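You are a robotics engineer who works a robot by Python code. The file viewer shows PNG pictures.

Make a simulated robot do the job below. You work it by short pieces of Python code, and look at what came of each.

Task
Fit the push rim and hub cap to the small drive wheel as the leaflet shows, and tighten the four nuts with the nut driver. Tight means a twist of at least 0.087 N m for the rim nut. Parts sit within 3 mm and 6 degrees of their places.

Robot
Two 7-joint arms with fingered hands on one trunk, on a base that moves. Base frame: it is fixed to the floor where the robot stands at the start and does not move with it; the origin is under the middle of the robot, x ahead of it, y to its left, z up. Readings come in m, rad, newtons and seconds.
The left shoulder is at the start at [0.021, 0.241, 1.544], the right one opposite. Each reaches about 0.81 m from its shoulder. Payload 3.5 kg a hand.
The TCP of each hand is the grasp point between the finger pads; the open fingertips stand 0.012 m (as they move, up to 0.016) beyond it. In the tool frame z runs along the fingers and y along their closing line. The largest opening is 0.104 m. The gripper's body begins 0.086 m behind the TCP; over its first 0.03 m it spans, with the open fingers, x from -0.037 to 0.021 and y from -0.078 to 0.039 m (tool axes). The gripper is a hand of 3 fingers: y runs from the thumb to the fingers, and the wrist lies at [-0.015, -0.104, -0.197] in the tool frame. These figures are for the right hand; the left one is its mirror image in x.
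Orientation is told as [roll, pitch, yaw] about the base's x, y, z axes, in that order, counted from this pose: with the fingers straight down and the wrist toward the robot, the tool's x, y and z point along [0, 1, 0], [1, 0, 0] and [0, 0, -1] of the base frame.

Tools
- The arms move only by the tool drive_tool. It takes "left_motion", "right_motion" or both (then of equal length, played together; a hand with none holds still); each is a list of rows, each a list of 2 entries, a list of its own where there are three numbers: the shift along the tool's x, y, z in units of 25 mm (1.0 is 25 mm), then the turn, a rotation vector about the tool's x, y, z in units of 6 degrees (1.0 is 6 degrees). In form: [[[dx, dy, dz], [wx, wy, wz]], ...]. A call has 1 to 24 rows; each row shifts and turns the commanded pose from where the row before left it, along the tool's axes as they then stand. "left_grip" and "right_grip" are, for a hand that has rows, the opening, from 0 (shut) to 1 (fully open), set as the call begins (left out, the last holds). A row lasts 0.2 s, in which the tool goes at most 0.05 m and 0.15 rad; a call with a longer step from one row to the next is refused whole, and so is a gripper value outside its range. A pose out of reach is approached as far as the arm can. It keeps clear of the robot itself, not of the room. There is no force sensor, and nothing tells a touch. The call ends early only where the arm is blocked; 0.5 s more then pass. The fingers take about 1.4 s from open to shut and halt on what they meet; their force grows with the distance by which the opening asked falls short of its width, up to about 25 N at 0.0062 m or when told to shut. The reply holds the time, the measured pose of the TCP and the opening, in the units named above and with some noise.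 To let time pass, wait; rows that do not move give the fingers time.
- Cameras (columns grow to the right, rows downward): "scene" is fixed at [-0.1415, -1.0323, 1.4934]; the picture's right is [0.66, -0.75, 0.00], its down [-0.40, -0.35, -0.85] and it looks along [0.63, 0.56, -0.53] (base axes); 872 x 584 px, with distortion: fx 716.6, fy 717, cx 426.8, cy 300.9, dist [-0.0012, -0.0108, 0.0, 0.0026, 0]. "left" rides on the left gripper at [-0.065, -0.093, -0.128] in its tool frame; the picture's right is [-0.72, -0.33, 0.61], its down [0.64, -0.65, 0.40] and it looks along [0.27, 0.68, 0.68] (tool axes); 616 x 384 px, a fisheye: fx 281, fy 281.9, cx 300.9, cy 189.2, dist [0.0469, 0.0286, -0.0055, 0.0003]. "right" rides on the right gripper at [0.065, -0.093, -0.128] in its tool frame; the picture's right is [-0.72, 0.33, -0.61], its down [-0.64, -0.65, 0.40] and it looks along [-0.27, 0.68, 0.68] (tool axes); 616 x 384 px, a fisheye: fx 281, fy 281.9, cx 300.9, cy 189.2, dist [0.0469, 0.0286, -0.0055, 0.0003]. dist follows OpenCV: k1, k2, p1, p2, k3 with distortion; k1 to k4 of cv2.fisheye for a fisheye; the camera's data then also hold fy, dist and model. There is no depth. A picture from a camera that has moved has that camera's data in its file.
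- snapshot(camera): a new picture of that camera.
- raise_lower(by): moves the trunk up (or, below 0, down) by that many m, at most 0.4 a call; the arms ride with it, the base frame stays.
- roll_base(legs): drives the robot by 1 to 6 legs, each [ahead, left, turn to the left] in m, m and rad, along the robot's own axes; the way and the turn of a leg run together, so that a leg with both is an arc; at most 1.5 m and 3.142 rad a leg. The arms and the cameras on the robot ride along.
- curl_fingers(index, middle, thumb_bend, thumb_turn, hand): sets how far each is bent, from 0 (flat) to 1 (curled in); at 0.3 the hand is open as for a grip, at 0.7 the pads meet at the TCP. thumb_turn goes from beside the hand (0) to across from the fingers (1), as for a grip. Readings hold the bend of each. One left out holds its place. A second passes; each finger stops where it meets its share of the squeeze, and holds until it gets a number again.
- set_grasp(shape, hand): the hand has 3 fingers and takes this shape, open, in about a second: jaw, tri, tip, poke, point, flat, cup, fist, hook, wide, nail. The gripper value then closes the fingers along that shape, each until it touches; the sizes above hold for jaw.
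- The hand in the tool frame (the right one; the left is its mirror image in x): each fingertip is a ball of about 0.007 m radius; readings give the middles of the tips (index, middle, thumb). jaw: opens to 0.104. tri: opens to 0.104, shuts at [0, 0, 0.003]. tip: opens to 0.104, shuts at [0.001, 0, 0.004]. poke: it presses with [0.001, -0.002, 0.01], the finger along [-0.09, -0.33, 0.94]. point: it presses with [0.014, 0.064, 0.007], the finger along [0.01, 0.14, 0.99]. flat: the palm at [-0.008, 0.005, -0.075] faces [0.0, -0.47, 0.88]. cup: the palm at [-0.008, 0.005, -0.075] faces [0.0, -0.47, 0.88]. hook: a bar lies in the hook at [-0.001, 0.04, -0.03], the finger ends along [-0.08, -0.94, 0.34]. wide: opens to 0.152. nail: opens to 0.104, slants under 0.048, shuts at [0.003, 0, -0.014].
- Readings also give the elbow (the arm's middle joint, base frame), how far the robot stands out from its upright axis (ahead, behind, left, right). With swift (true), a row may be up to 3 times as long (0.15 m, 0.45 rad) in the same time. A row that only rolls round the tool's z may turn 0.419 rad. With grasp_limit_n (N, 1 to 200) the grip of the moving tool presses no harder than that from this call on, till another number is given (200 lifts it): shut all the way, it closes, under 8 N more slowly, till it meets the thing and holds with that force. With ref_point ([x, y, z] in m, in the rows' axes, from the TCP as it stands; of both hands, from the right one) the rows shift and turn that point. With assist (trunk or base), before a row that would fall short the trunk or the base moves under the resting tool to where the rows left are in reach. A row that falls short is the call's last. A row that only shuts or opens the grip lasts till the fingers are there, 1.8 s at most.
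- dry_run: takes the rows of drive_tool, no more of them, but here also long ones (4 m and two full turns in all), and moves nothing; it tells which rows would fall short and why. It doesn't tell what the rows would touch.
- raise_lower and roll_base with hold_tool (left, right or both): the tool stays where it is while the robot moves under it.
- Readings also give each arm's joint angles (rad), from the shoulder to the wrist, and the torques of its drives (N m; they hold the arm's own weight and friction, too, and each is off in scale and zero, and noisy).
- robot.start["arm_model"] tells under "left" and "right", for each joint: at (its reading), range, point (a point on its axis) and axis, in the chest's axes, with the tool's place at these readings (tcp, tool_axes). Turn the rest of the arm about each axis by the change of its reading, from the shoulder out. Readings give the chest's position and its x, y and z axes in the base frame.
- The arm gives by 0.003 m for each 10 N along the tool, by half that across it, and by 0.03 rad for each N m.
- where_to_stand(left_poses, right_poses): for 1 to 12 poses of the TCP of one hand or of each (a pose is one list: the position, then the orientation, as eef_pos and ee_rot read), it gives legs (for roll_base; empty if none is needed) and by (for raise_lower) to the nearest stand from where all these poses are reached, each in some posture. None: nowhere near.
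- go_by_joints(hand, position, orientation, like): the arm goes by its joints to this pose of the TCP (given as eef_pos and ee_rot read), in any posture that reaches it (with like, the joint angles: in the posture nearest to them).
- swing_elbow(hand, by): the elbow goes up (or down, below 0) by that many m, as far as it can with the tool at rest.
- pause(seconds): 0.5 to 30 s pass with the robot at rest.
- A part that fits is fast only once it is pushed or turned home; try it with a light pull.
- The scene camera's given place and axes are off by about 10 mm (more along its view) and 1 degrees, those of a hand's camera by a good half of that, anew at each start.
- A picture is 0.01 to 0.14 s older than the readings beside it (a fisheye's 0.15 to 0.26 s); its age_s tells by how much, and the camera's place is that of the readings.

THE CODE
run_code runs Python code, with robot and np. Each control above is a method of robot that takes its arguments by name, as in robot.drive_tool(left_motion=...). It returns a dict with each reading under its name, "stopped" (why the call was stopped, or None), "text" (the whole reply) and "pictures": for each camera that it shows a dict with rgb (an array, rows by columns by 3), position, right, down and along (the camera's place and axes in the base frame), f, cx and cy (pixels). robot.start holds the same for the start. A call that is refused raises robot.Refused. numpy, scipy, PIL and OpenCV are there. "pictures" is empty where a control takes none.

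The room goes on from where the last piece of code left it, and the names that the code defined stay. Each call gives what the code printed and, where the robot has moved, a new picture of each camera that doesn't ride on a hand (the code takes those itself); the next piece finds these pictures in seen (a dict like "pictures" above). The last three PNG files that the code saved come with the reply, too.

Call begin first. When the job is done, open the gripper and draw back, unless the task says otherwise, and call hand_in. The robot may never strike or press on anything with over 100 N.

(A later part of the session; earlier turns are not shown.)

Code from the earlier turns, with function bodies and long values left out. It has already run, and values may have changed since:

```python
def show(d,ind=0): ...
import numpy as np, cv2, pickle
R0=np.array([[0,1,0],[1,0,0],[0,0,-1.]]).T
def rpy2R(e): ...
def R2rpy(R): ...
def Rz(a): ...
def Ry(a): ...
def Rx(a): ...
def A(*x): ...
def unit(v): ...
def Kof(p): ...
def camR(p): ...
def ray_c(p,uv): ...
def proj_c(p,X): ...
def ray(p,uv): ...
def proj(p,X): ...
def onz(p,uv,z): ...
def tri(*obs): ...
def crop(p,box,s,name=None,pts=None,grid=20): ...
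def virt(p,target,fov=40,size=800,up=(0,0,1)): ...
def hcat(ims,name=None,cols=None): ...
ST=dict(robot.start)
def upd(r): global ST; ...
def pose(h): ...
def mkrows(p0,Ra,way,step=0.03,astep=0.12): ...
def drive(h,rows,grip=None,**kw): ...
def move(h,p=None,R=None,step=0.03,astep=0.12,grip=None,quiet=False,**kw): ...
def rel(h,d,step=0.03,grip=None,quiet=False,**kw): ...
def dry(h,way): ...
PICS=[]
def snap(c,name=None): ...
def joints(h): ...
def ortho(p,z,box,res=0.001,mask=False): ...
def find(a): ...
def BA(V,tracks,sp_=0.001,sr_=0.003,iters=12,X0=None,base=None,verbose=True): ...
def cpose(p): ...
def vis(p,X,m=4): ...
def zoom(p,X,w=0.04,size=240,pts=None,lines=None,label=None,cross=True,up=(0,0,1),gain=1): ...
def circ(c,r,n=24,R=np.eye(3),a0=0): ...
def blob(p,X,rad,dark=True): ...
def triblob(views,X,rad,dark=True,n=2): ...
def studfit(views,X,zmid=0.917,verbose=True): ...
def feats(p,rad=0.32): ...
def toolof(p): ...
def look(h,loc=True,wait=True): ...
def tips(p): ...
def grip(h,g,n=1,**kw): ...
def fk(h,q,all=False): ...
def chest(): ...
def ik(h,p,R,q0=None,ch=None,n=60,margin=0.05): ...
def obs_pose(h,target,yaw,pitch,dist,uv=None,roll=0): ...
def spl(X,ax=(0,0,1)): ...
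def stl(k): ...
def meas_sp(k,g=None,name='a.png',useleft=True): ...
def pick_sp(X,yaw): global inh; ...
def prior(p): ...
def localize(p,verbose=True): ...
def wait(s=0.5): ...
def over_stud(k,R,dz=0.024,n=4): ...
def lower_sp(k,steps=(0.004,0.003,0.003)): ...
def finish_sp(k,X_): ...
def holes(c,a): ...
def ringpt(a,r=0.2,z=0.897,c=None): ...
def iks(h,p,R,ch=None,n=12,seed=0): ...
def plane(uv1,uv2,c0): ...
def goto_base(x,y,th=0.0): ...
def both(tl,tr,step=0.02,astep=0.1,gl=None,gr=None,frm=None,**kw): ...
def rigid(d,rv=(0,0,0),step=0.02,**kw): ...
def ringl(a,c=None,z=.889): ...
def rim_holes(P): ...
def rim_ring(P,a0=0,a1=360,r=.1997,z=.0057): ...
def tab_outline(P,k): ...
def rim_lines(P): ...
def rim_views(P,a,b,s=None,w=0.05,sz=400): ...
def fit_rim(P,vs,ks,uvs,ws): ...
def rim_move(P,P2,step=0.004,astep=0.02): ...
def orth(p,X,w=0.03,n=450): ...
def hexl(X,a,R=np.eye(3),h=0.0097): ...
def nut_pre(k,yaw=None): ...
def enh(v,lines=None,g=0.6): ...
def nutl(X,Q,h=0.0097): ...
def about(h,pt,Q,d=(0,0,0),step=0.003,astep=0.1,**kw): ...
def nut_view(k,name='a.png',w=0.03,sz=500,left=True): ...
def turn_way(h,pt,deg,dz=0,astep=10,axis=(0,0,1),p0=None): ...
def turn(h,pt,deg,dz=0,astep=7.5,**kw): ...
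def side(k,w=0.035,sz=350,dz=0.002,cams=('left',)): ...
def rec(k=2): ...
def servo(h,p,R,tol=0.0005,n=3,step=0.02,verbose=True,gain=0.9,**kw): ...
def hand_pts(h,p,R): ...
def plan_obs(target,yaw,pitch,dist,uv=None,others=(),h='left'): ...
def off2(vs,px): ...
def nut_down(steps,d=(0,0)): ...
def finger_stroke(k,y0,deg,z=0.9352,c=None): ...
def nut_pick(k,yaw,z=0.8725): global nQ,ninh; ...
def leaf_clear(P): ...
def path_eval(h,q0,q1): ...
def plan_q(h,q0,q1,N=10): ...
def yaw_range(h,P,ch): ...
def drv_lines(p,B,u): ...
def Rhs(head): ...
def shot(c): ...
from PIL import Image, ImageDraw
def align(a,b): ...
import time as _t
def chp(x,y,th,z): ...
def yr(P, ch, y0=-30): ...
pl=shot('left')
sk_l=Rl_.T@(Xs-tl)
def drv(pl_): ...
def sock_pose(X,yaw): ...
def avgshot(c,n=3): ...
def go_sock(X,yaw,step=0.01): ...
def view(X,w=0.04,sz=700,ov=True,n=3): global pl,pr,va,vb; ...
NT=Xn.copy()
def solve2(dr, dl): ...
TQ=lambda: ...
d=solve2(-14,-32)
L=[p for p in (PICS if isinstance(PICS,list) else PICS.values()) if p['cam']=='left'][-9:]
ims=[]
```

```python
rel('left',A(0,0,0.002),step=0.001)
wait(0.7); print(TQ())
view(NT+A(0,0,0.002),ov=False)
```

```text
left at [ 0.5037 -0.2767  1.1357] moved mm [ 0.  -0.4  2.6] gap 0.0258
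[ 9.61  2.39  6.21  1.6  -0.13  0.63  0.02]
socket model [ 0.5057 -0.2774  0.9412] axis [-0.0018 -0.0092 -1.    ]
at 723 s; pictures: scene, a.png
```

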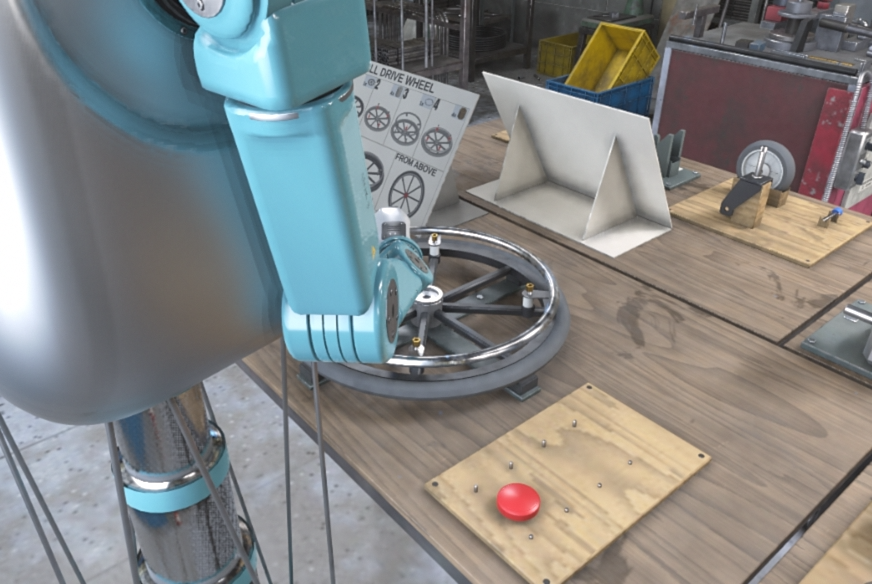

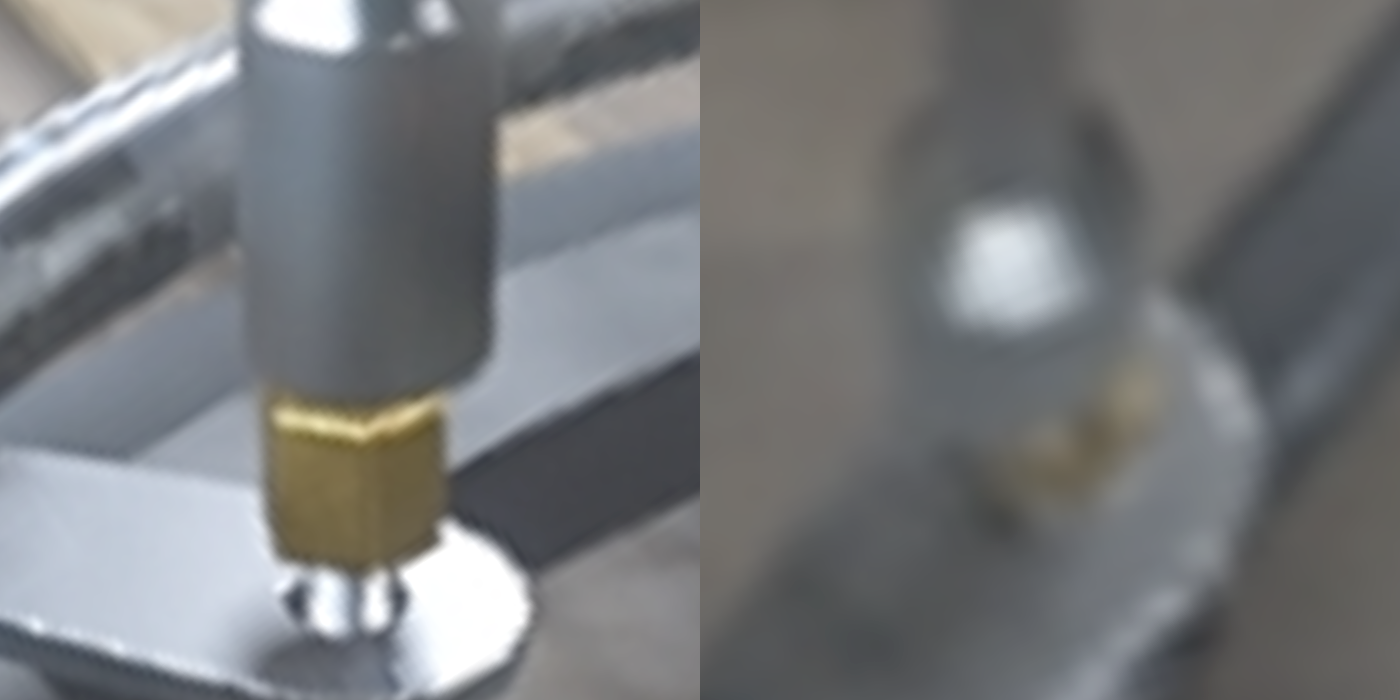

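```python
d=solve2(14,-38); print(d)
rel('left',-d,step=0.001)
wait(0.7); print(TQ())
view(NT+A(0,0,0.002),ov=False)
```

```text
[0.002  0.0017 0.    ]
left at [ 0.5008 -0.2782  1.1347] moved mm [-2.9 -1.6 -1.2] gap 0.0257
[ 9.3   2.33  5.82  1.49 -0.11  0.55  0.02]
socket model [ 0.5037 -0.2795  0.9408] axis [-0.     -0.0091 -1.    ]
at 725 s; pictures: scene, a.png
```

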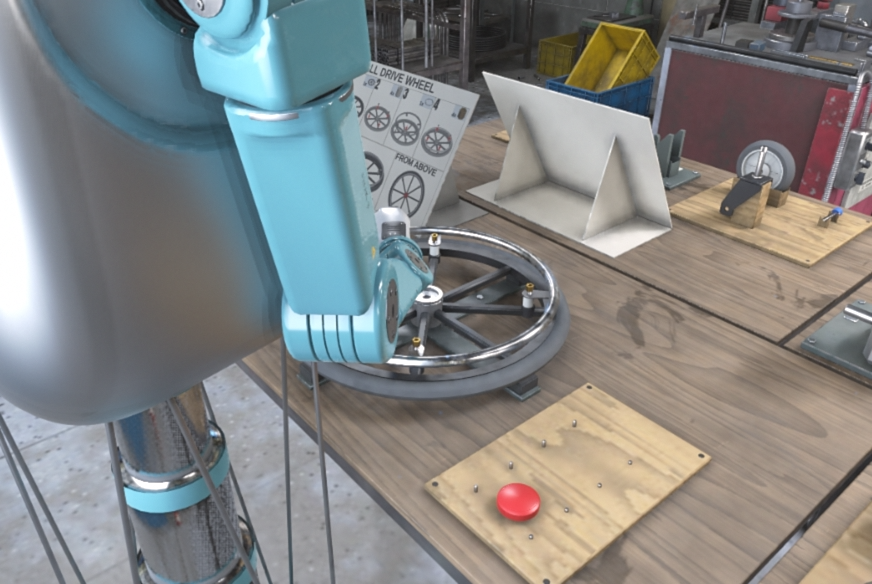

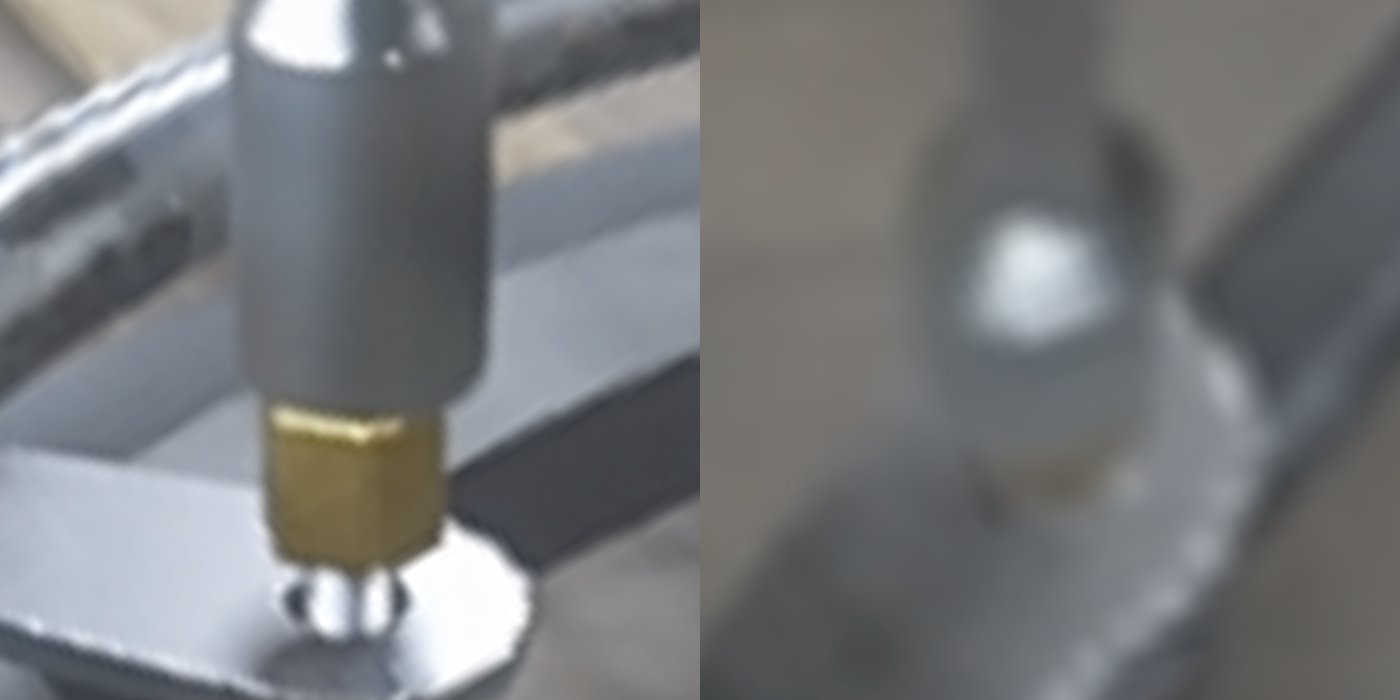

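```python
def rshot(w=0.035,sz=330,dz=-0.002,lab=None):
    p=shot('right'); im=enh(zoom(p,NT+A(0,0,dz),w=w,size=sz),None,0.8)
    if lab is not None: ImageDraw.Draw(im).text((4,4),str(lab),fill=(255,255,0))
    return im
def lshot(w=0.035,sz=330,dz=-0.002,lab=None):
    p=shot('left'); im=enh(zoom(p,NT+A(0,0,dz),w=w,size=sz),None,0.8)
    if lab is not None: ImageDraw.Draw(im).text((4,4),str(lab),fill=(255,255,0))
    return im
I=[];J=[]
rel('left',A(-0.0003,-0.0002,-0.001),step=0.001); wait(0.5); print(TQ()); I.append(rshot());J.append(lshot())
for i in range(4):
    turn('left',A(0,0,0.004),-10,astep=4); wait(0.5); print(TQ()); I.append(rshot(lab=i));J.append(lshot())
hcat(I+J,'a.png',5)
```

```text
left at [ 0.5007 -0.2782  1.1347] moved mm [0.  0.1 0. ] gap 0.0256
[ 9.21  2.11  5.84  1.49 -0.12  0.55  0.03]
turned to [  0.8   0.5 -60. ] pt [ 0.5011 -0.2776  1.1307] gap 0.0256 tq [9.59, 2.03, 5.84, 1.36, -0.05, 0.5, 0.06]
[9.14 2.12 6.13 1.42 0.   0.63 0.03]
turned to [  0.6   0.6 -70. ] pt [ 0.5009 -0.2761  1.1301] gap 0.0272 tq [9.47, 1.88, 5.08, 0.85, 0.16, 0.16, 0.05]
[8.88 2.18 5.17 0.86 0.07 0.24 0.  ]
turned to [  0.6   0.6 -79.9] pt [ 0.5008 -0.277   1.1299] gap 0.0265 tq [10.21, 1.44, 6.35, 1.34, 0.24, 0.45, 0.08]
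[9.96 2.22 6.32 1.26 0.23 0.6  0.07]
turned to [  0.7   0.6 -90.3] pt [ 0.5011 -0.2775  1.1288] gap 0.0265 tq [10.72, 1.23, 6.71, 0.94, 0.53, 0.36, 0.02]
[11.06  1.97  6.32  1.32  0.42  0.42  0.06]
at 732 s; pictures: scene, a.png
```

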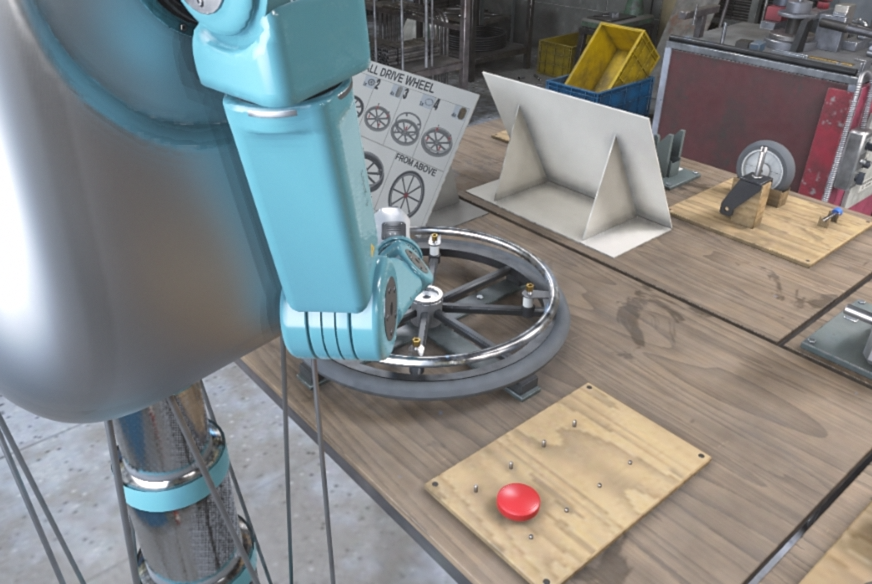

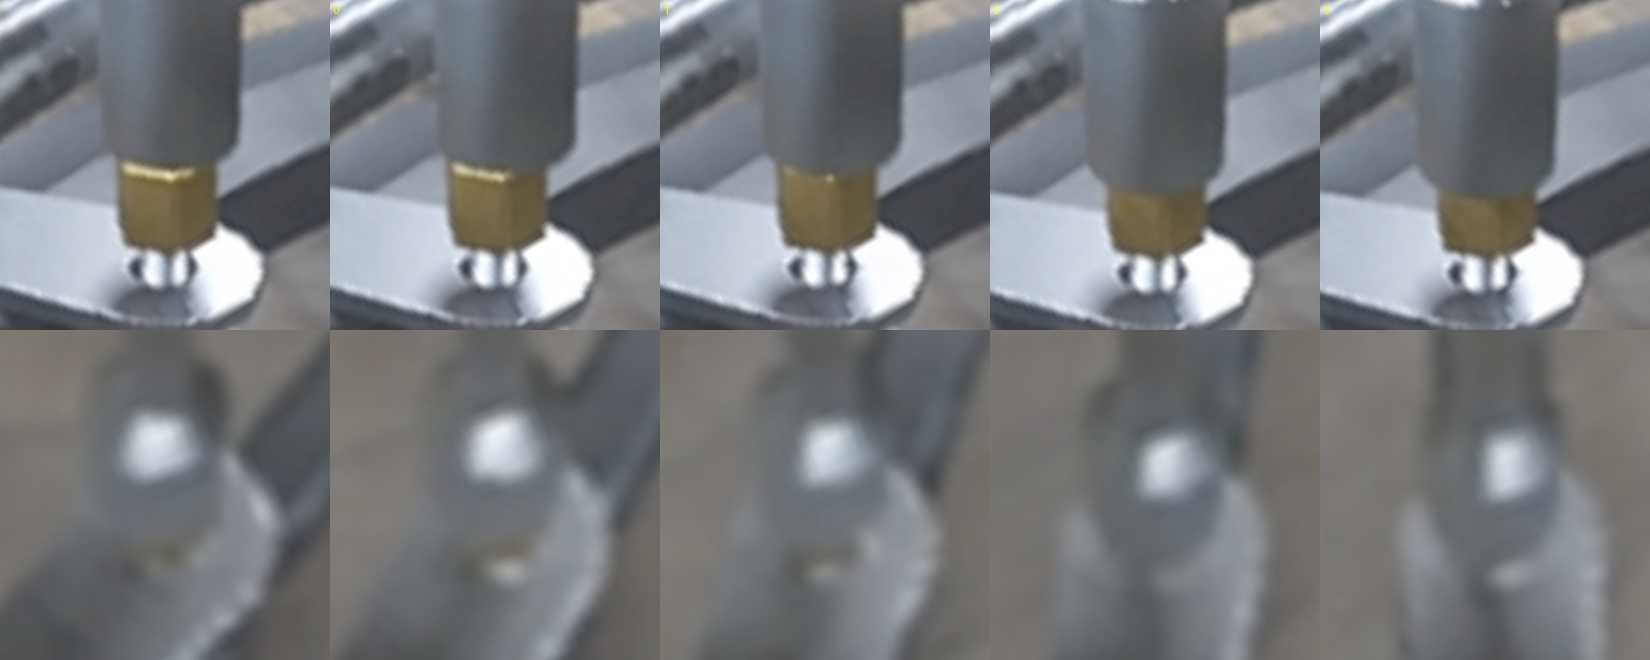

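```python
I=[];J=[]
for i in range(4):
    rel('left',A(0,0,-0.002),step=0.001); wait(0.5); print(TQ()); I.append(rshot(lab=i));J.append(lshot())
    if TQ()[2]<5.0: break
hcat(I+J,'a.png',len(I))
```

```text
left at [ 0.5004 -0.2783  1.1322] moved mm [-0.6 -0.9 -0.6] gap 0.0265
[10.47  1.48  6.06  1.06  0.38  0.34  0.02]
left at [ 0.5001 -0.2785  1.1288] moved mm [-0.2 -0.2 -3.2] gap 0.0265
[10.52  1.77  6.02  1.09  0.39  0.32  0.01]
left at [ 0.5002 -0.2772  1.1287] moved mm [ 0.1  1.4 -0.1] gap 0.0265
[10.41  1.41  5.9   1.07  0.37  0.34  0.02]
left at [ 0.5004 -0.278   1.1257] moved mm [ 0.2 -0.8 -2.9] gap 0.0265
[10.55  1.74  6.02  1.11  0.4   0.36  0.02]
at 737 s; pictures: scene, a.png
```

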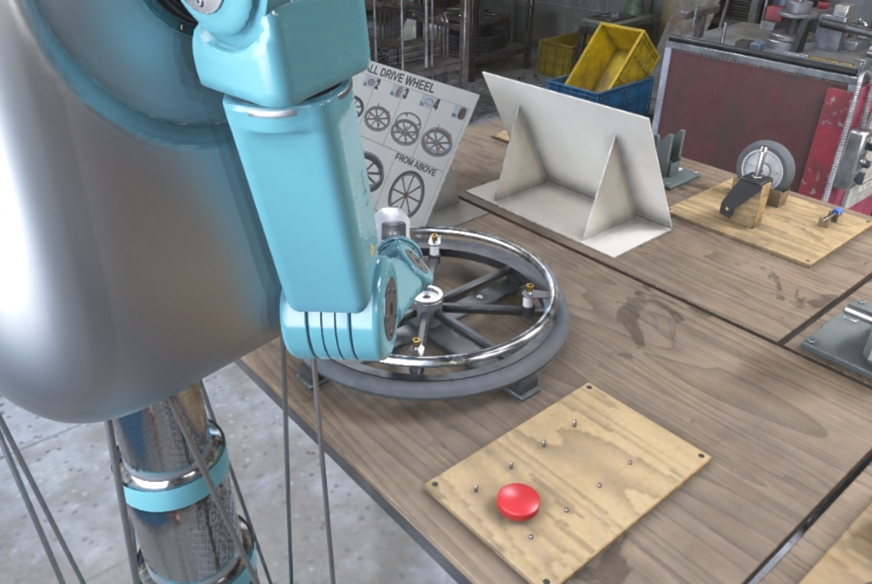

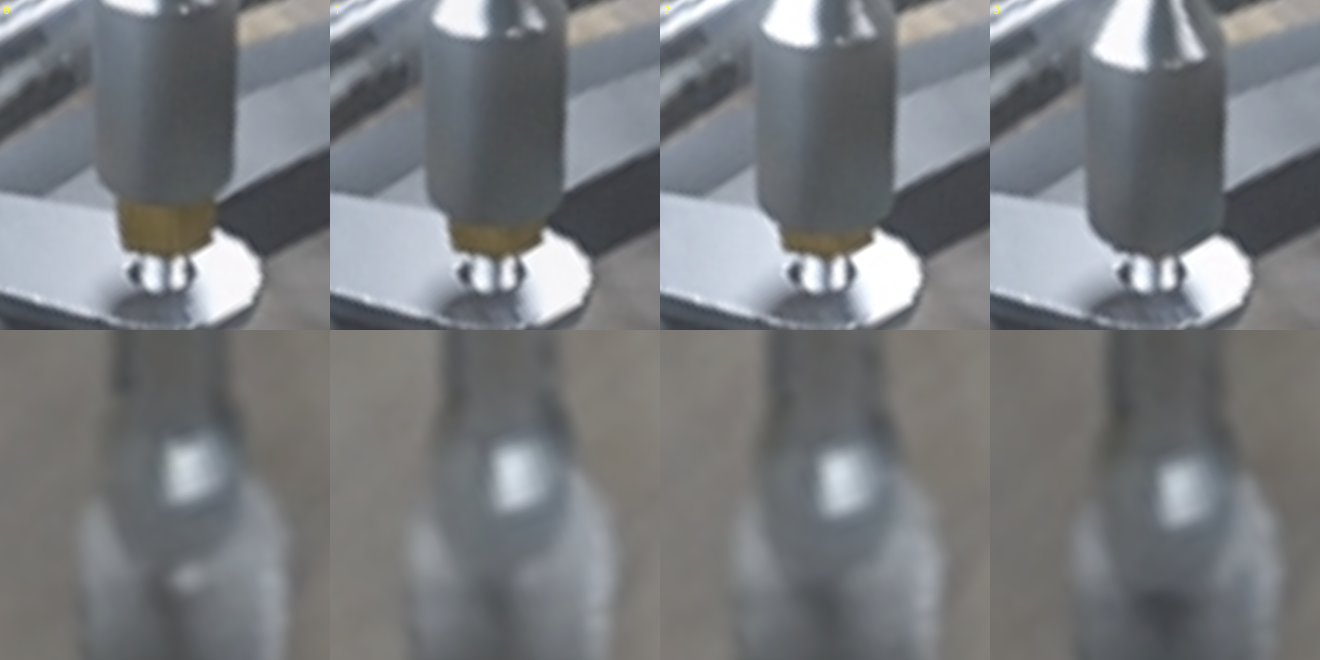

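```python
I=[];J=[]
for i in range(4):
    rel('left',A(0,0,-0.0015),step=0.001); wait(0.5); print(TQ()); I.append(rshot(lab=i,dz=-0.006))
    if TQ()[2]<5.5: break
hcat(I,'a.png',len(I))
```

```text
left at [ 0.5012 -0.2769  1.1257] moved mm [0.7 1.1 0. ] gap 0.0265
[10.46  1.52  5.93  1.16  0.38  0.34  0.02]
left at [ 0.5004 -0.2777  1.1231] moved mm [-0.8 -0.7 -2.6] gap 0.0265
[10.54  1.68  5.99  1.12  0.4   0.34  0.01]
left at [ 0.5023 -0.276   1.1226] moved mm [ 1.9  1.8 -0.5] gap 0.0265
[ 9.58  1.63  5.21  0.58  0.25  0.2  -0.04]
at 740 s; pictures: scene, a.png
```

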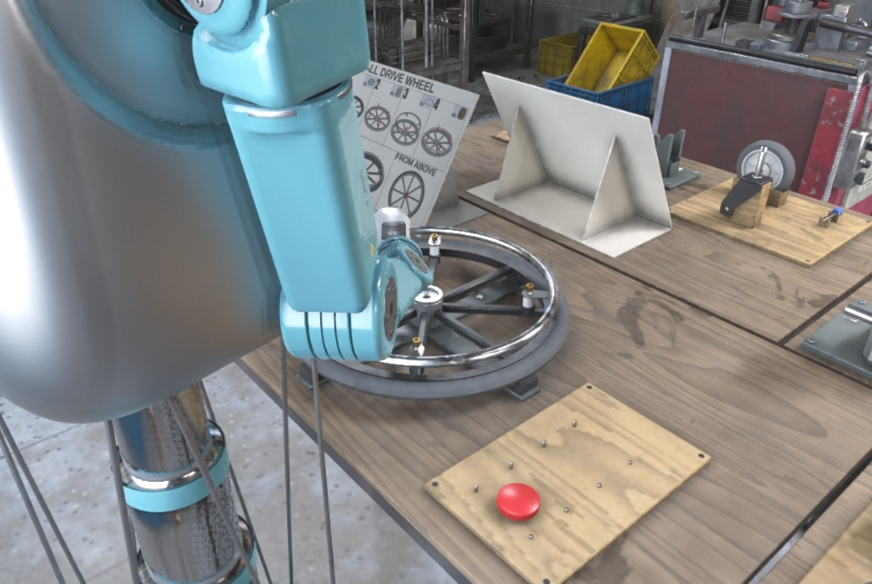

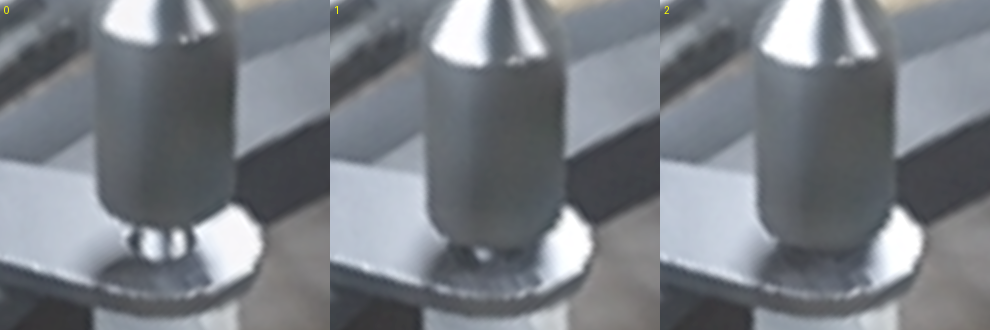

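```python
rel('left',A(0,0,0.0008),step=0.001); wait(0.5); print(TQ())
def hview(lab=None,sz=400):
    p=shot('left'); t,R=toolof(p)
    B=A(NT[0],NT[1],t[2]+0.032); u=A(0,0,-1)
    im=enh(zoom(p,A(NT[0],NT[1],t[2]-0.03),w=0.13,size=sz),drv_lines(p,B,u),0.8)
    if lab is not None: ImageDraw.Draw(im).text((4,4),str(lab),fill=(255,255,0))
    return im
def sview(lab=None,sz=400):
    p=shot('right'); B=A(NT[0],NT[1],0.926+0.2276); u=A(0,0,-1)
    im=enh(zoom(p,A(NT[0],NT[1],0.985),w=0.14,size=sz),drv_lines(p,B,u),0.8)
    if lab is not None: ImageDraw.Draw(im).text((4,4),str(lab),fill=(255,255,0))
    return im
I=[hview()];J=[sview()]
for g in (0.29,0.34):
    grip('left',g); wait(0.8); print(TQ()); I.append(hview(g)); J.append(sview(g))
hcat(I+J,'a.png',len(I))
```

```text
left at [ 0.501  -0.2773  1.1223] moved mm [-0.9 -1.  -0.1] gap 0.0256
[10.47  1.85  5.66  1.01  0.3   0.27  0.02]
left gap 0.0284 tips [[-0.0085, 0.0209, 0.0042], [0.008, 0.0231, 0.0044], [0.0, -0.0237, 0.0033]] bend [0.59, 0.57, 0.59, 1.0]
[10.59  1.85  5.99  1.1   0.37  0.33  0.02]
left gap 0.0327 tips [[-0.0092, 0.0241, 0.0038], [0.0078, 0.0253, 0.0036], [0.0003, -0.0271, 0.0029]] bend [0.56, 0.56, 0.58, 1.0]
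[10.45  1.77  6.    1.05  0.37  0.32  0.03]
at 745 s; pictures: scene, a.png
```

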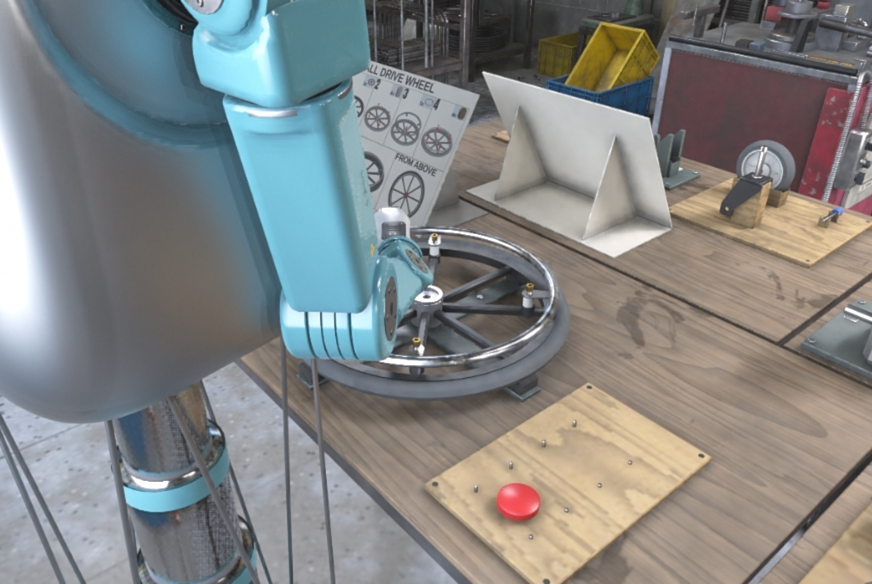

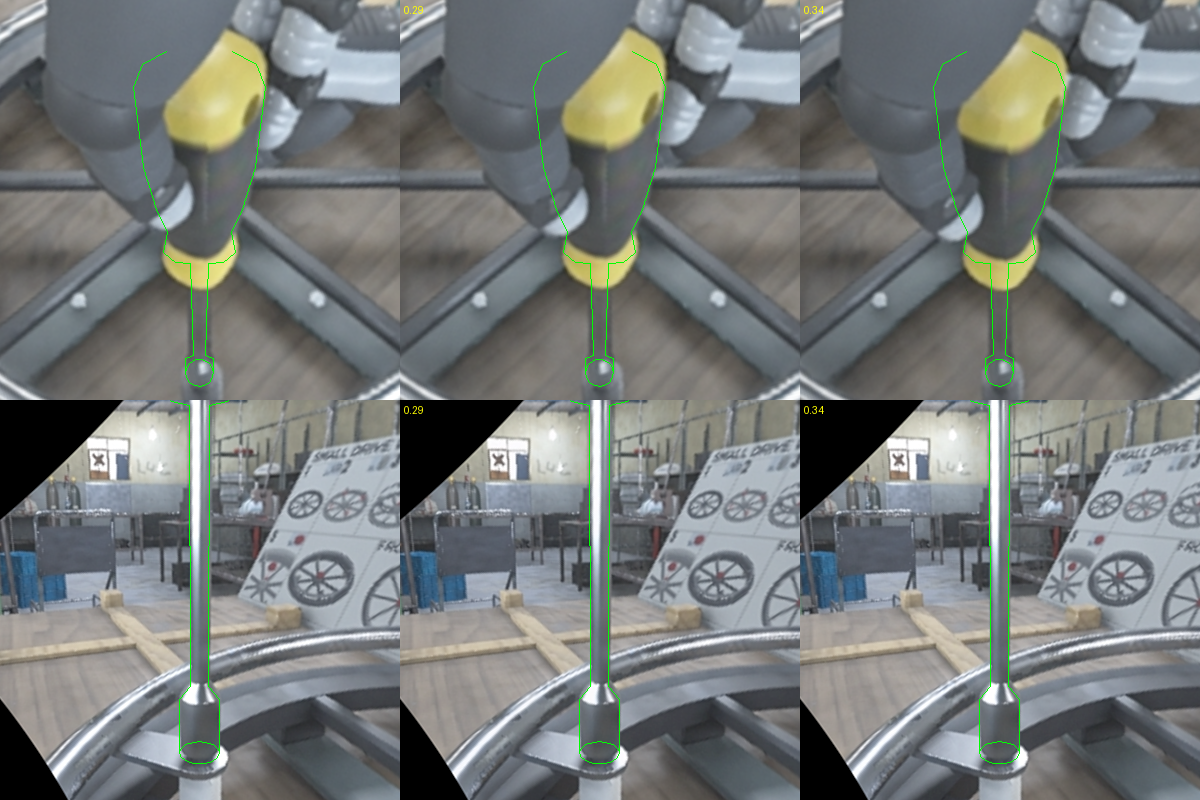

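```python
def roll(h,deg,step=10,dz=0,grip=None,**kw):
    # positive deg = clockwise from above (tool z down)
    n=int(np.ceil(abs(deg)/step-1e-9)); 
    rows=[[[0,0,dz/0.025/n],[0,0,deg/6/n]] for i in range(n)]
    for i in range(0,n,24):
        r=drive(h,rows[i:i+24],grip,**kw)
        if ST['stopped']: print('STOPPED',ST['stopped']); return False
    return True
def yawof(h='left'):
    R=pose(h)[1]@R0.T; return np.degrees(np.arctan2(R[1,0],R[0,0]))
def stat(h='left'):
    p,R=pose(h); return f"yaw {yawof(h):.1f} p {np.round(p,4)} tilt {np.round(np.degrees(R[:2,2]),2)} gap {ST[h+'_finger_gap']} tq {np.round(ST[h+'_joint torques'],2)}"
grip('left',0.6); wait(0.6)
p=shot('left'); t,R=toolof(p); p0,R0_=pose('left'); print(t,np.degrees(R[:2,2]))
I=[hview('open')]
move('left',A(NT[0],NT[1],t[2]+0.0)+(p0-t),Rz(-90)@R0@R.T@R0_,step=0.002,astep=0.02); wait(0.5)
print(stat()); I.append(hview('lev'))
r=robot.dry_run(left_motion=[[[0,0,0],[0,0,-15]],[[0,0,0],[0,0,15]],[[0,0,0],[0,0,15]]]); print(r['text'])
roll('left',-90); wait(0.5); print(stat()); I.append(hview('back')); I.append(sview())
joints('left')
hcat(I,'a.png',len(I))
```

```text
left gap 0.0619 tips [[-0.0094, 0.0382, 0.0043], [0.0084, 0.038, 0.0041], [-0.0002, -0.0393, 0.0035]] bend [0.46, 0.46, 0.46, 1.0]
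[ 0.5028 -0.2772  1.1222] [0.6283 0.7   ]
left at [ 0.5031 -0.2776  1.1229] err mm [ 0.7 -0.6  0.8] deg [0.07 0.06 0.21] gap 0.0624
yaw -89.8 p [ 0.5028 -0.2778  1.1227] tilt [-0.12  0.11] gap 0.0624 tq [10.44  1.6   6.02  1.15  0.38  0.32  0.04]
every row is in reach
left fingertips at the last pose, as now bent (base frame): [[0.464, -0.268, 1.119], [0.464, -0.285, 1.119], [0.541, -0.277, 1.12]]
yaw 0.3 p [ 0.5012 -0.2764  1.1234] tilt [-0.23  0.17] gap 0.0624 tq [ 9.26  1.73  5.01  2.19 -0.59  0.19 -0.02]
left q [0.843, 0.782, -1.328, 2.255, 0.358, -1.529, 1.372] tq [9.26, 1.73, 5.01, 2.19, -0.59, 0.19, -0.02] elbow [0.3205, 0.0078, 1.3106] chest [0.1243, -0.4266, 1.4652] base [0.1198, -0.4273, 0.003]
at 750 s; pictures: scene, a.png
```

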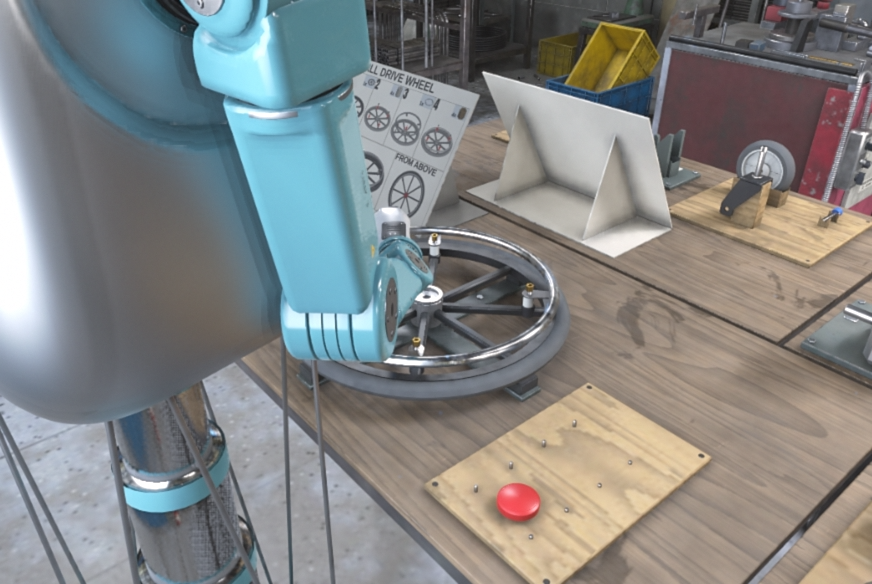

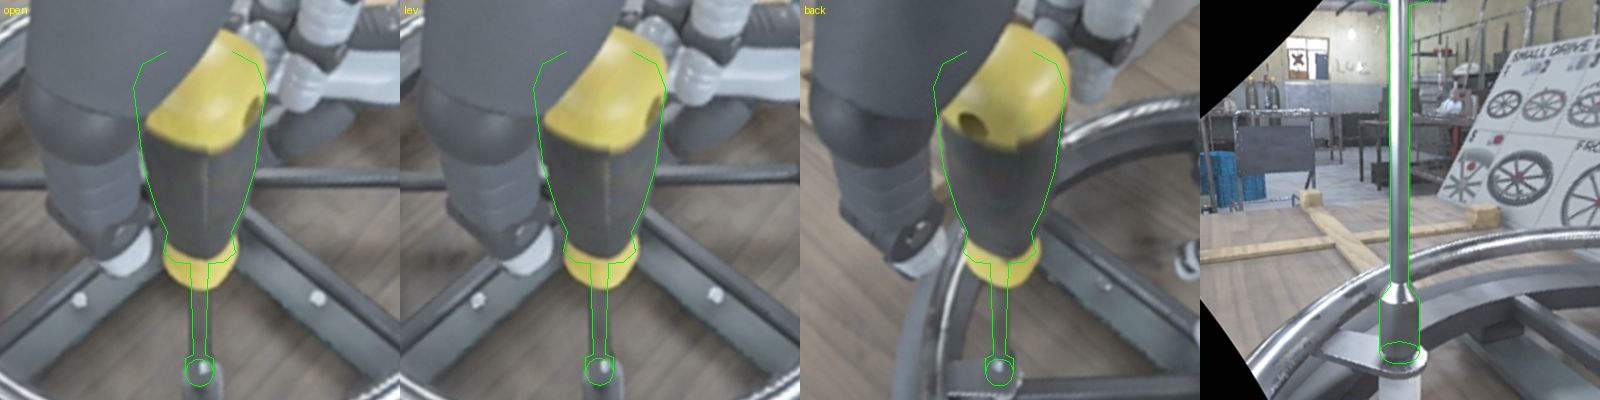

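```python
def j7(n=3):
    v=[]
    for i in range(n):
        wait(0.5); v.append(ST['left_joint torques'][6])
    return round(float(np.mean(v)),3)
print('free',j7())
grip('left',0.0,grasp_limit_n=8); print(stat())
I=[hview('grip')];J=[rshot(sz=400,dz=-0.006)]
for i in range(3):
    ok=roll('left',60,step=7.5,dz=-0.001 if i==0 else 0); print(stat(), j7(2))
    I.append(hview(i)); J.append(rshot(sz=400,dz=-0.006))
    if not ok: break
joints('left')
hcat(I+J,'a.png',len(I))
```

```text
free 0.02
left gap 0.0227 tips [[-0.0088, 0.0173, 0.0048], [0.009, 0.0148, 0.0036], [0.0003, -0.023, 0.003]] bend [0.62, 0.63, 0.59, 1.0]
yaw 0.3 p [ 0.5012 -0.2762  1.1231] tilt [-0.23  0.17] gap 0.0227 tq [ 8.7   1.76  5.12  2.12 -0.75  0.26  0.03]
yaw -59.8 p [ 0.5022 -0.2766  1.1226] tilt [ 0.31 -0.08] gap 0.0215 tq [ 9.81  1.56  5.83  1.11  0.08  0.52 -0.02] 0.035
yaw -119.7 p [ 0.5018 -0.2773  1.1239] tilt [-0.05  0.03] gap 0.0206 tq [12.38  0.81  5.75  0.8   0.52 -0.07  0.03] 0.045
yaw -179.7 p [ 0.502  -0.2763  1.124 ] tilt [0.06 0.17] gap 0.0203 tq [13.79 -0.06  5.73  0.5   0.53 -0.53  0.07] 0.035
left q [1.29, 0.41, -1.593, 1.311, 1.857, -1.766, -2.213] tq [14.0, -0.13, 5.7, 0.44, 0.53, -0.57, 0.04] elbow [0.4189, -0.0917, 1.3824] chest [0.1263, -0.4264, 1.4663] base [0.1198, -0.4273, 0.003]
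at 763 s; pictures: scene, a.png
```

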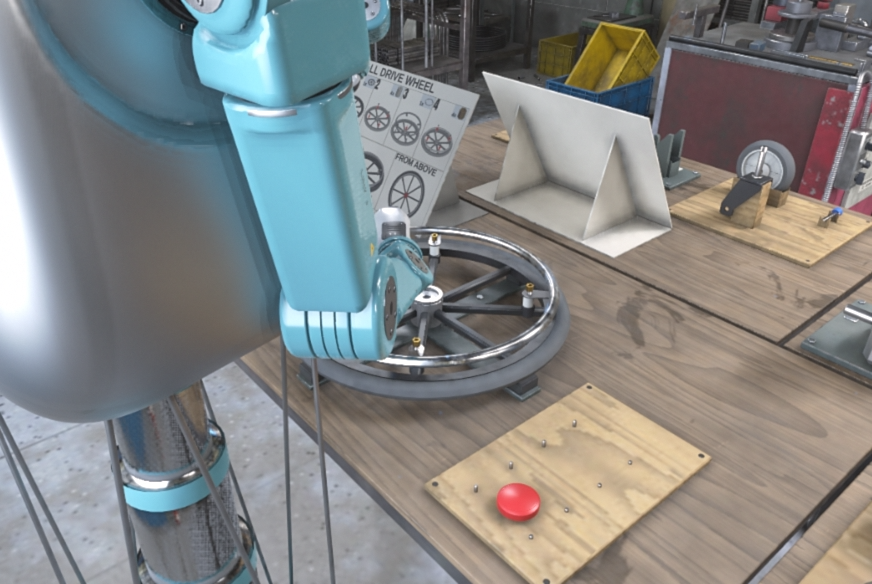

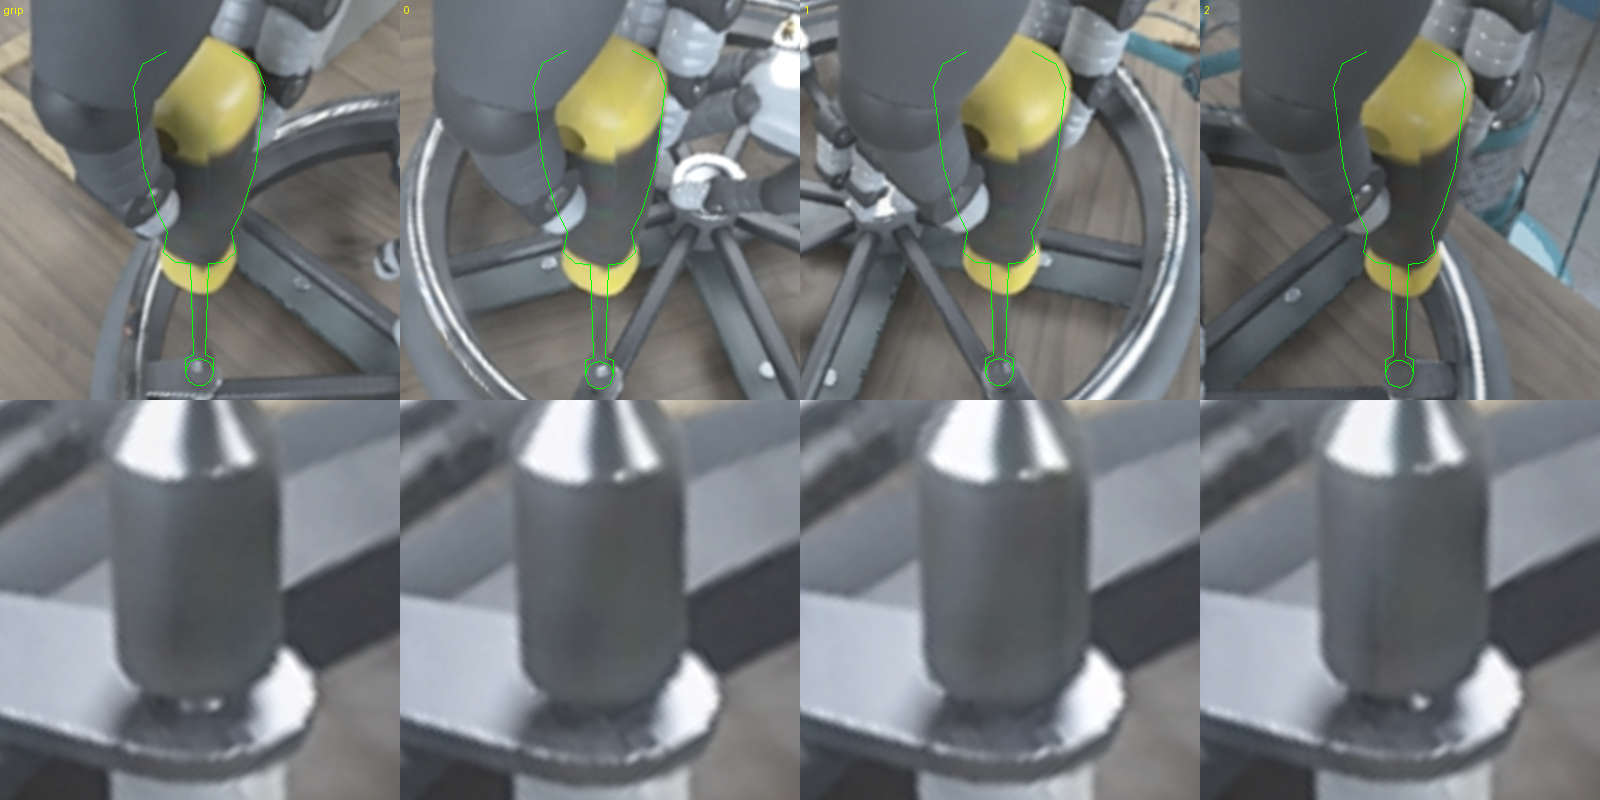

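```python
import cv2
def yel(p):
    # yellow blobs (cap, collar) in the raw left picture: centroids
    im=p['rgb'].astype(float); r,g,b=im[...,0],im[...,1],im[...,2]
    m=((r-b>45)&(g-b>38)&(np.abs(r-g)<0.22*r+5)).astype(np.uint8)
    m[:170]=0; m[310:]=0; m[:,230:][:,170:]=0; m[:,:230]=0
    n,lab,st,ce=cv2.connectedComponentsWithStats(m)
    o=[(ce[i],st[i,4]) for i in range(1,n) if st[i,4]>120]
    return sorted(o,key=lambda x:x[0][0])
rel('left',A(0,0,-0.001),step=0.001,quiet=True)
grip('left',0.31); grip('left',0.6); wait(0.8)
I=[hview('open')]; print(yel(PICS[-1] if isinstance(PICS,list) else list(PICS.values())[-1]))
roll('left',-180,step=15); wait(0.5); print(stat())
I.append(hview('back')); p=PICS[-1] if isinstance(PICS,list) else list(PICS.values())[-1]; print(yel(p))
I.append(sview()); I.append(rshot(sz=400,dz=-0.006))
hcat(I,'a.png',len(I))
for q in [q for q in (PICS if isinstance(PICS,list) else PICS.values()) if q['cam']=='left'][-12:]: print(q['id'],q['st']['left_finger_gap'],[(np.round(c,1),a) for c,a in yel(q)])
```

```text
left gap 0.0301 tips [[-0.0089, 0.0236, 0.004], [0.0079, 0.0227, 0.0058], [0.0, -0.0248, 0.0035]] bend [0.57, 0.57, 0.58, 1.0]
left gap 0.0623 tips [[-0.0093, 0.0379, 0.0048], [0.0077, 0.0375, 0.0032], [0.0004, -0.0393, 0.0028]] bend [0.46, 0.46, 0.47, 1.0]
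[(array([292.1439, 227.0809]), np.int32(1855)), (array([363.3615, 264.5667]), np.int32(390))]
yaw 0.2 p [ 0.5027 -0.2766  1.122 ] tilt [0.06 0.  ] gap 0.0626 tq [ 9.04  1.39  5.12  2.15 -0.6   0.13  0.03]
[(array([289.2982, 220.7088]), np.int32(1858)), (array([361.0044, 262.2932]), np.int32(457))]
447 0.0287 [(array([288.7, 225.3]), np.int32(1546)), (array([358.9, 263.3]), np.int32(467))]
449 0.0327 [(array([289.6, 226.2]), np.int32(1653)), (array([359.8, 263.4]), np.int32(458))]
451 0.0624 [(array([289.3, 227.5]), np.int32(1773)), (array([359.8, 263.4]), np.int32(460))]
452 0.0624 [(array([289.3, 227.5]), np.int32(1782)), (array([359.8, 263.3]), np.int32(467))]
453 0.0624 [(array([290.6, 226.7]), np.int32(1925)), (array([360.9, 264.2]), np.int32(465))]
454 0.0624 [(array([289.1, 220.2]), np.int32(1829)), (array([361.1, 261.3]), np.int32(440))]
456 0.0227 [(array([292.8, 221.8]), np.int32(1544)), (array([363.5, 263.9]), np.int32(427))]
458 0.0216 [(array([293., 225.]), np.int32(1886)), (array([363.3, 263.6]), np.int32(456))]
460 0.0206 [(array([292.9, 223.2]), np.int32(1807)), (array([363.1, 264.6]), np.int32(446))]
462 0.0203 [(array([292.8, 225.5]), np.int32(1717)), (array([363. , 265.4]), np.int32(395))]
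464 0.0623 [(array([292.1, 227.1]), np.int32(1855)), (array([363.4, 264.6]), np.int32(390))]
465 0.0626 [(array([289.3, 220.7]), np.int32(1858)), (array([361. , 262.3]), np.int32(457))]
at 771 s; pictures: scene, a.png
```

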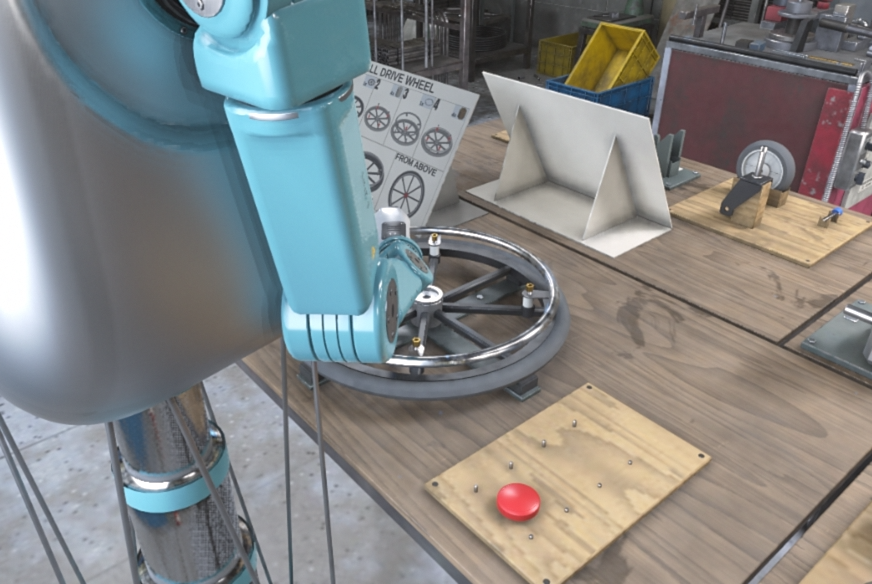

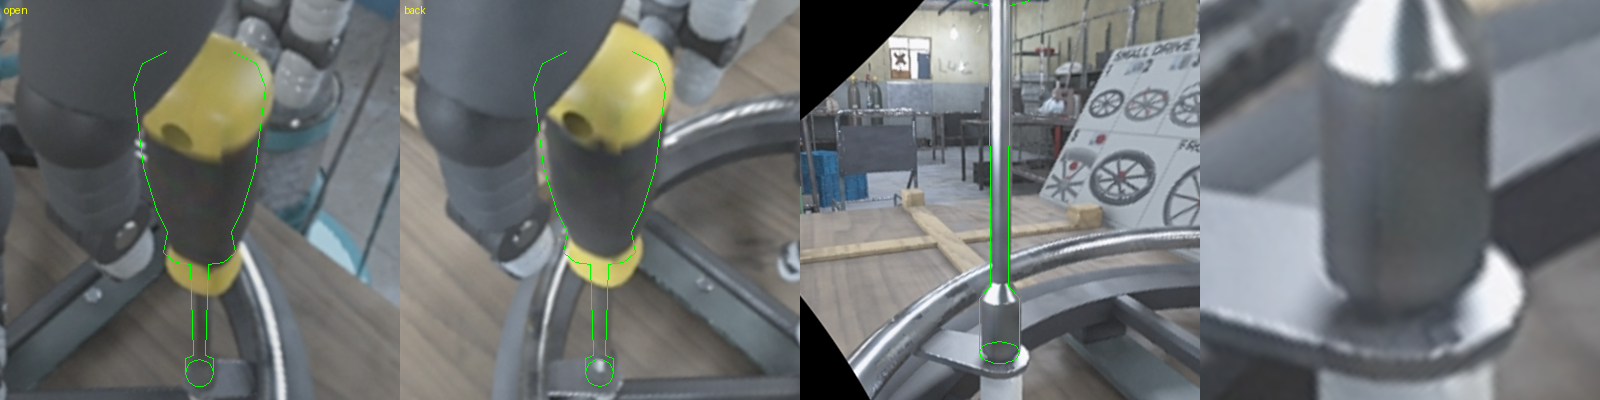

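```python
REF=A(361,263)
TURNS={0:0,1:0,2:0,3:180}
def centred(tol=4.5):
    p=shot('left'); o=yel(p)
    if not o: return False,None
    c=min((x[0] for x in o),key=lambda c:np.linalg.norm(c-REF))
    return np.linalg.norm(c-REF)<tol,np.round(c-REF,1)
def release():
    grip_q(0.31); grip_q(0.58)
def grip_q(g,**kw):
    drive('left',[[[0,0,0],[0,0,0]]],g,**kw)
def stroke(k,span=180,sub=30,F=8,thr=0.075,z0=0.03):
    ok,c=centred()
    if not ok: print('handle off centre',c); return 'off',0
    grip_q(0.0,grasp_limit_n=F); g0=ST['left_finger_gap']
    tq=[];done=0;res='ok'
    n=int(round(span/sub))
    for i in range(n):
        if not roll('left',sub,step=10,dz=-0.001 if i==0 else 0): res='stopped';break
        done+=sub; t=ST['left_joint torques'][6]
        if abs(t-z0)>thr:
            t=j7(2)
            if abs(t-z0)>thr: tq.append(t); res='torque'; break
        tq.append(t)
    TURNS[k]+=done
    print('c',c,'gap',g0,ST['left_finger_gap'],'j7',tq,'total',TURNS[k],res)
    return res,done
def back(done):
    drive('left',[[[0,0,0.04],[0,0,0]]]); release(); ok=roll('left',-done,step=15); wait(0.5); return ok
def rundown(k,n,**kw):
    global I
    I=[]
    for s in range(n):
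        res,done=stroke(k,**kw)
        if res!='ok':
            I.append(rshot(sz=300,dz=-0.008,lab=res)); I.append(hview(res,sz=300)); break
        if not back(done): break
        I.append(rshot(sz=300,dz=-0.008,lab=TURNS[k]))
    print(stat())
    hcat(I,'a.png',min(len(I),6))
    return res,done
t0=_t.time(); res,done=rundown(3,4); print(_t.time()-t0)
```

```text
c [-0.  -0.7] gap 0.0221 0.0222 j7 [0.08, 0.07, 0.01, -0.01, -0.01, 0.05] total 360 ok
c [-0.3 -0.3] gap 0.0222 0.0223 j7 [0.09, 0.07, 0.05, 0.07, 0.08, 0.07] total 540 ok
c [0.5 0.5] gap 0.0246 0.0229 j7 [0.08, 0.07, -0.01, 0.05, 0.03, 0.06] total 720 ok
c [ 0.2 -0.5] gap 0.0242 0.0214 j7 [-0.01, -0.02, 0.02, 0.07, -0.01, 0.06] total 900 ok
yaw -0.2 p [ 0.503  -0.2774  1.1216] tilt [0. 0.] gap 0.0611 tq [ 9.7   1.47  5.2   1.7  -0.6   0.1   0.  ]
130.25112318992615
at 832 s; pictures: scene, a.png
```

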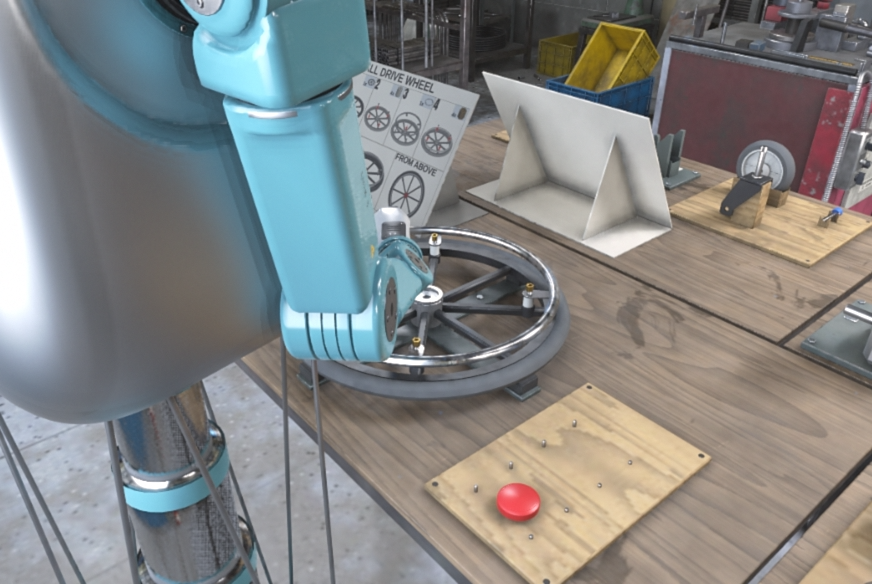

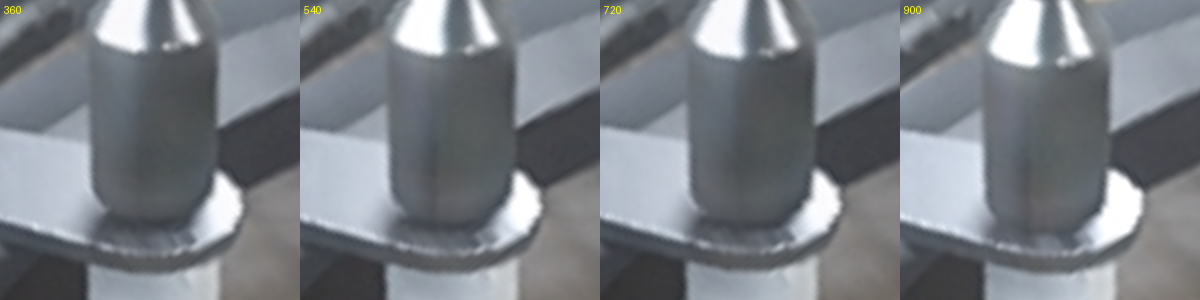

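```python
t0=_t.time(); res,done=rundown(3,5); print(_t.time()-t0)
```

```text
c [-0.4  0. ] gap 0.0237 0.0239 j7 [-0.02, -0.02, 0.0, 0.01, 0.06, -0.01] total 1080 ok
c [0.2 0.3] gap 0.0241 0.0245 j7 [0.0, 0.08, 0.05, 0.01, 0.04, 0.07] total 1260 ok
c [ 0.5 -0.2] gap 0.0242 0.0211 j7 [0.08, -0.02, 0.01, 0.07, 0.05, 0.03] total 1440 ok
c [0.1 1.2] gap 0.0226 0.0219 j7 [0.08, 0.08, -0.01, 0.07, 0.07, -0.04] total 1620 ok
c [0.1 0.4] gap 0.0231 0.0227 j7 [-0.02, -0.01, -0.08] total 1710 torque
yaw -89.5 p [ 0.5022 -0.2762  1.1222] tilt [-0.11 -0.06] gap 0.0227 tq [12.62  0.62  7.38  0.76  0.52  0.28 -0.08]
166.5994417667389
at 898 s; pictures: scene, a.png
```

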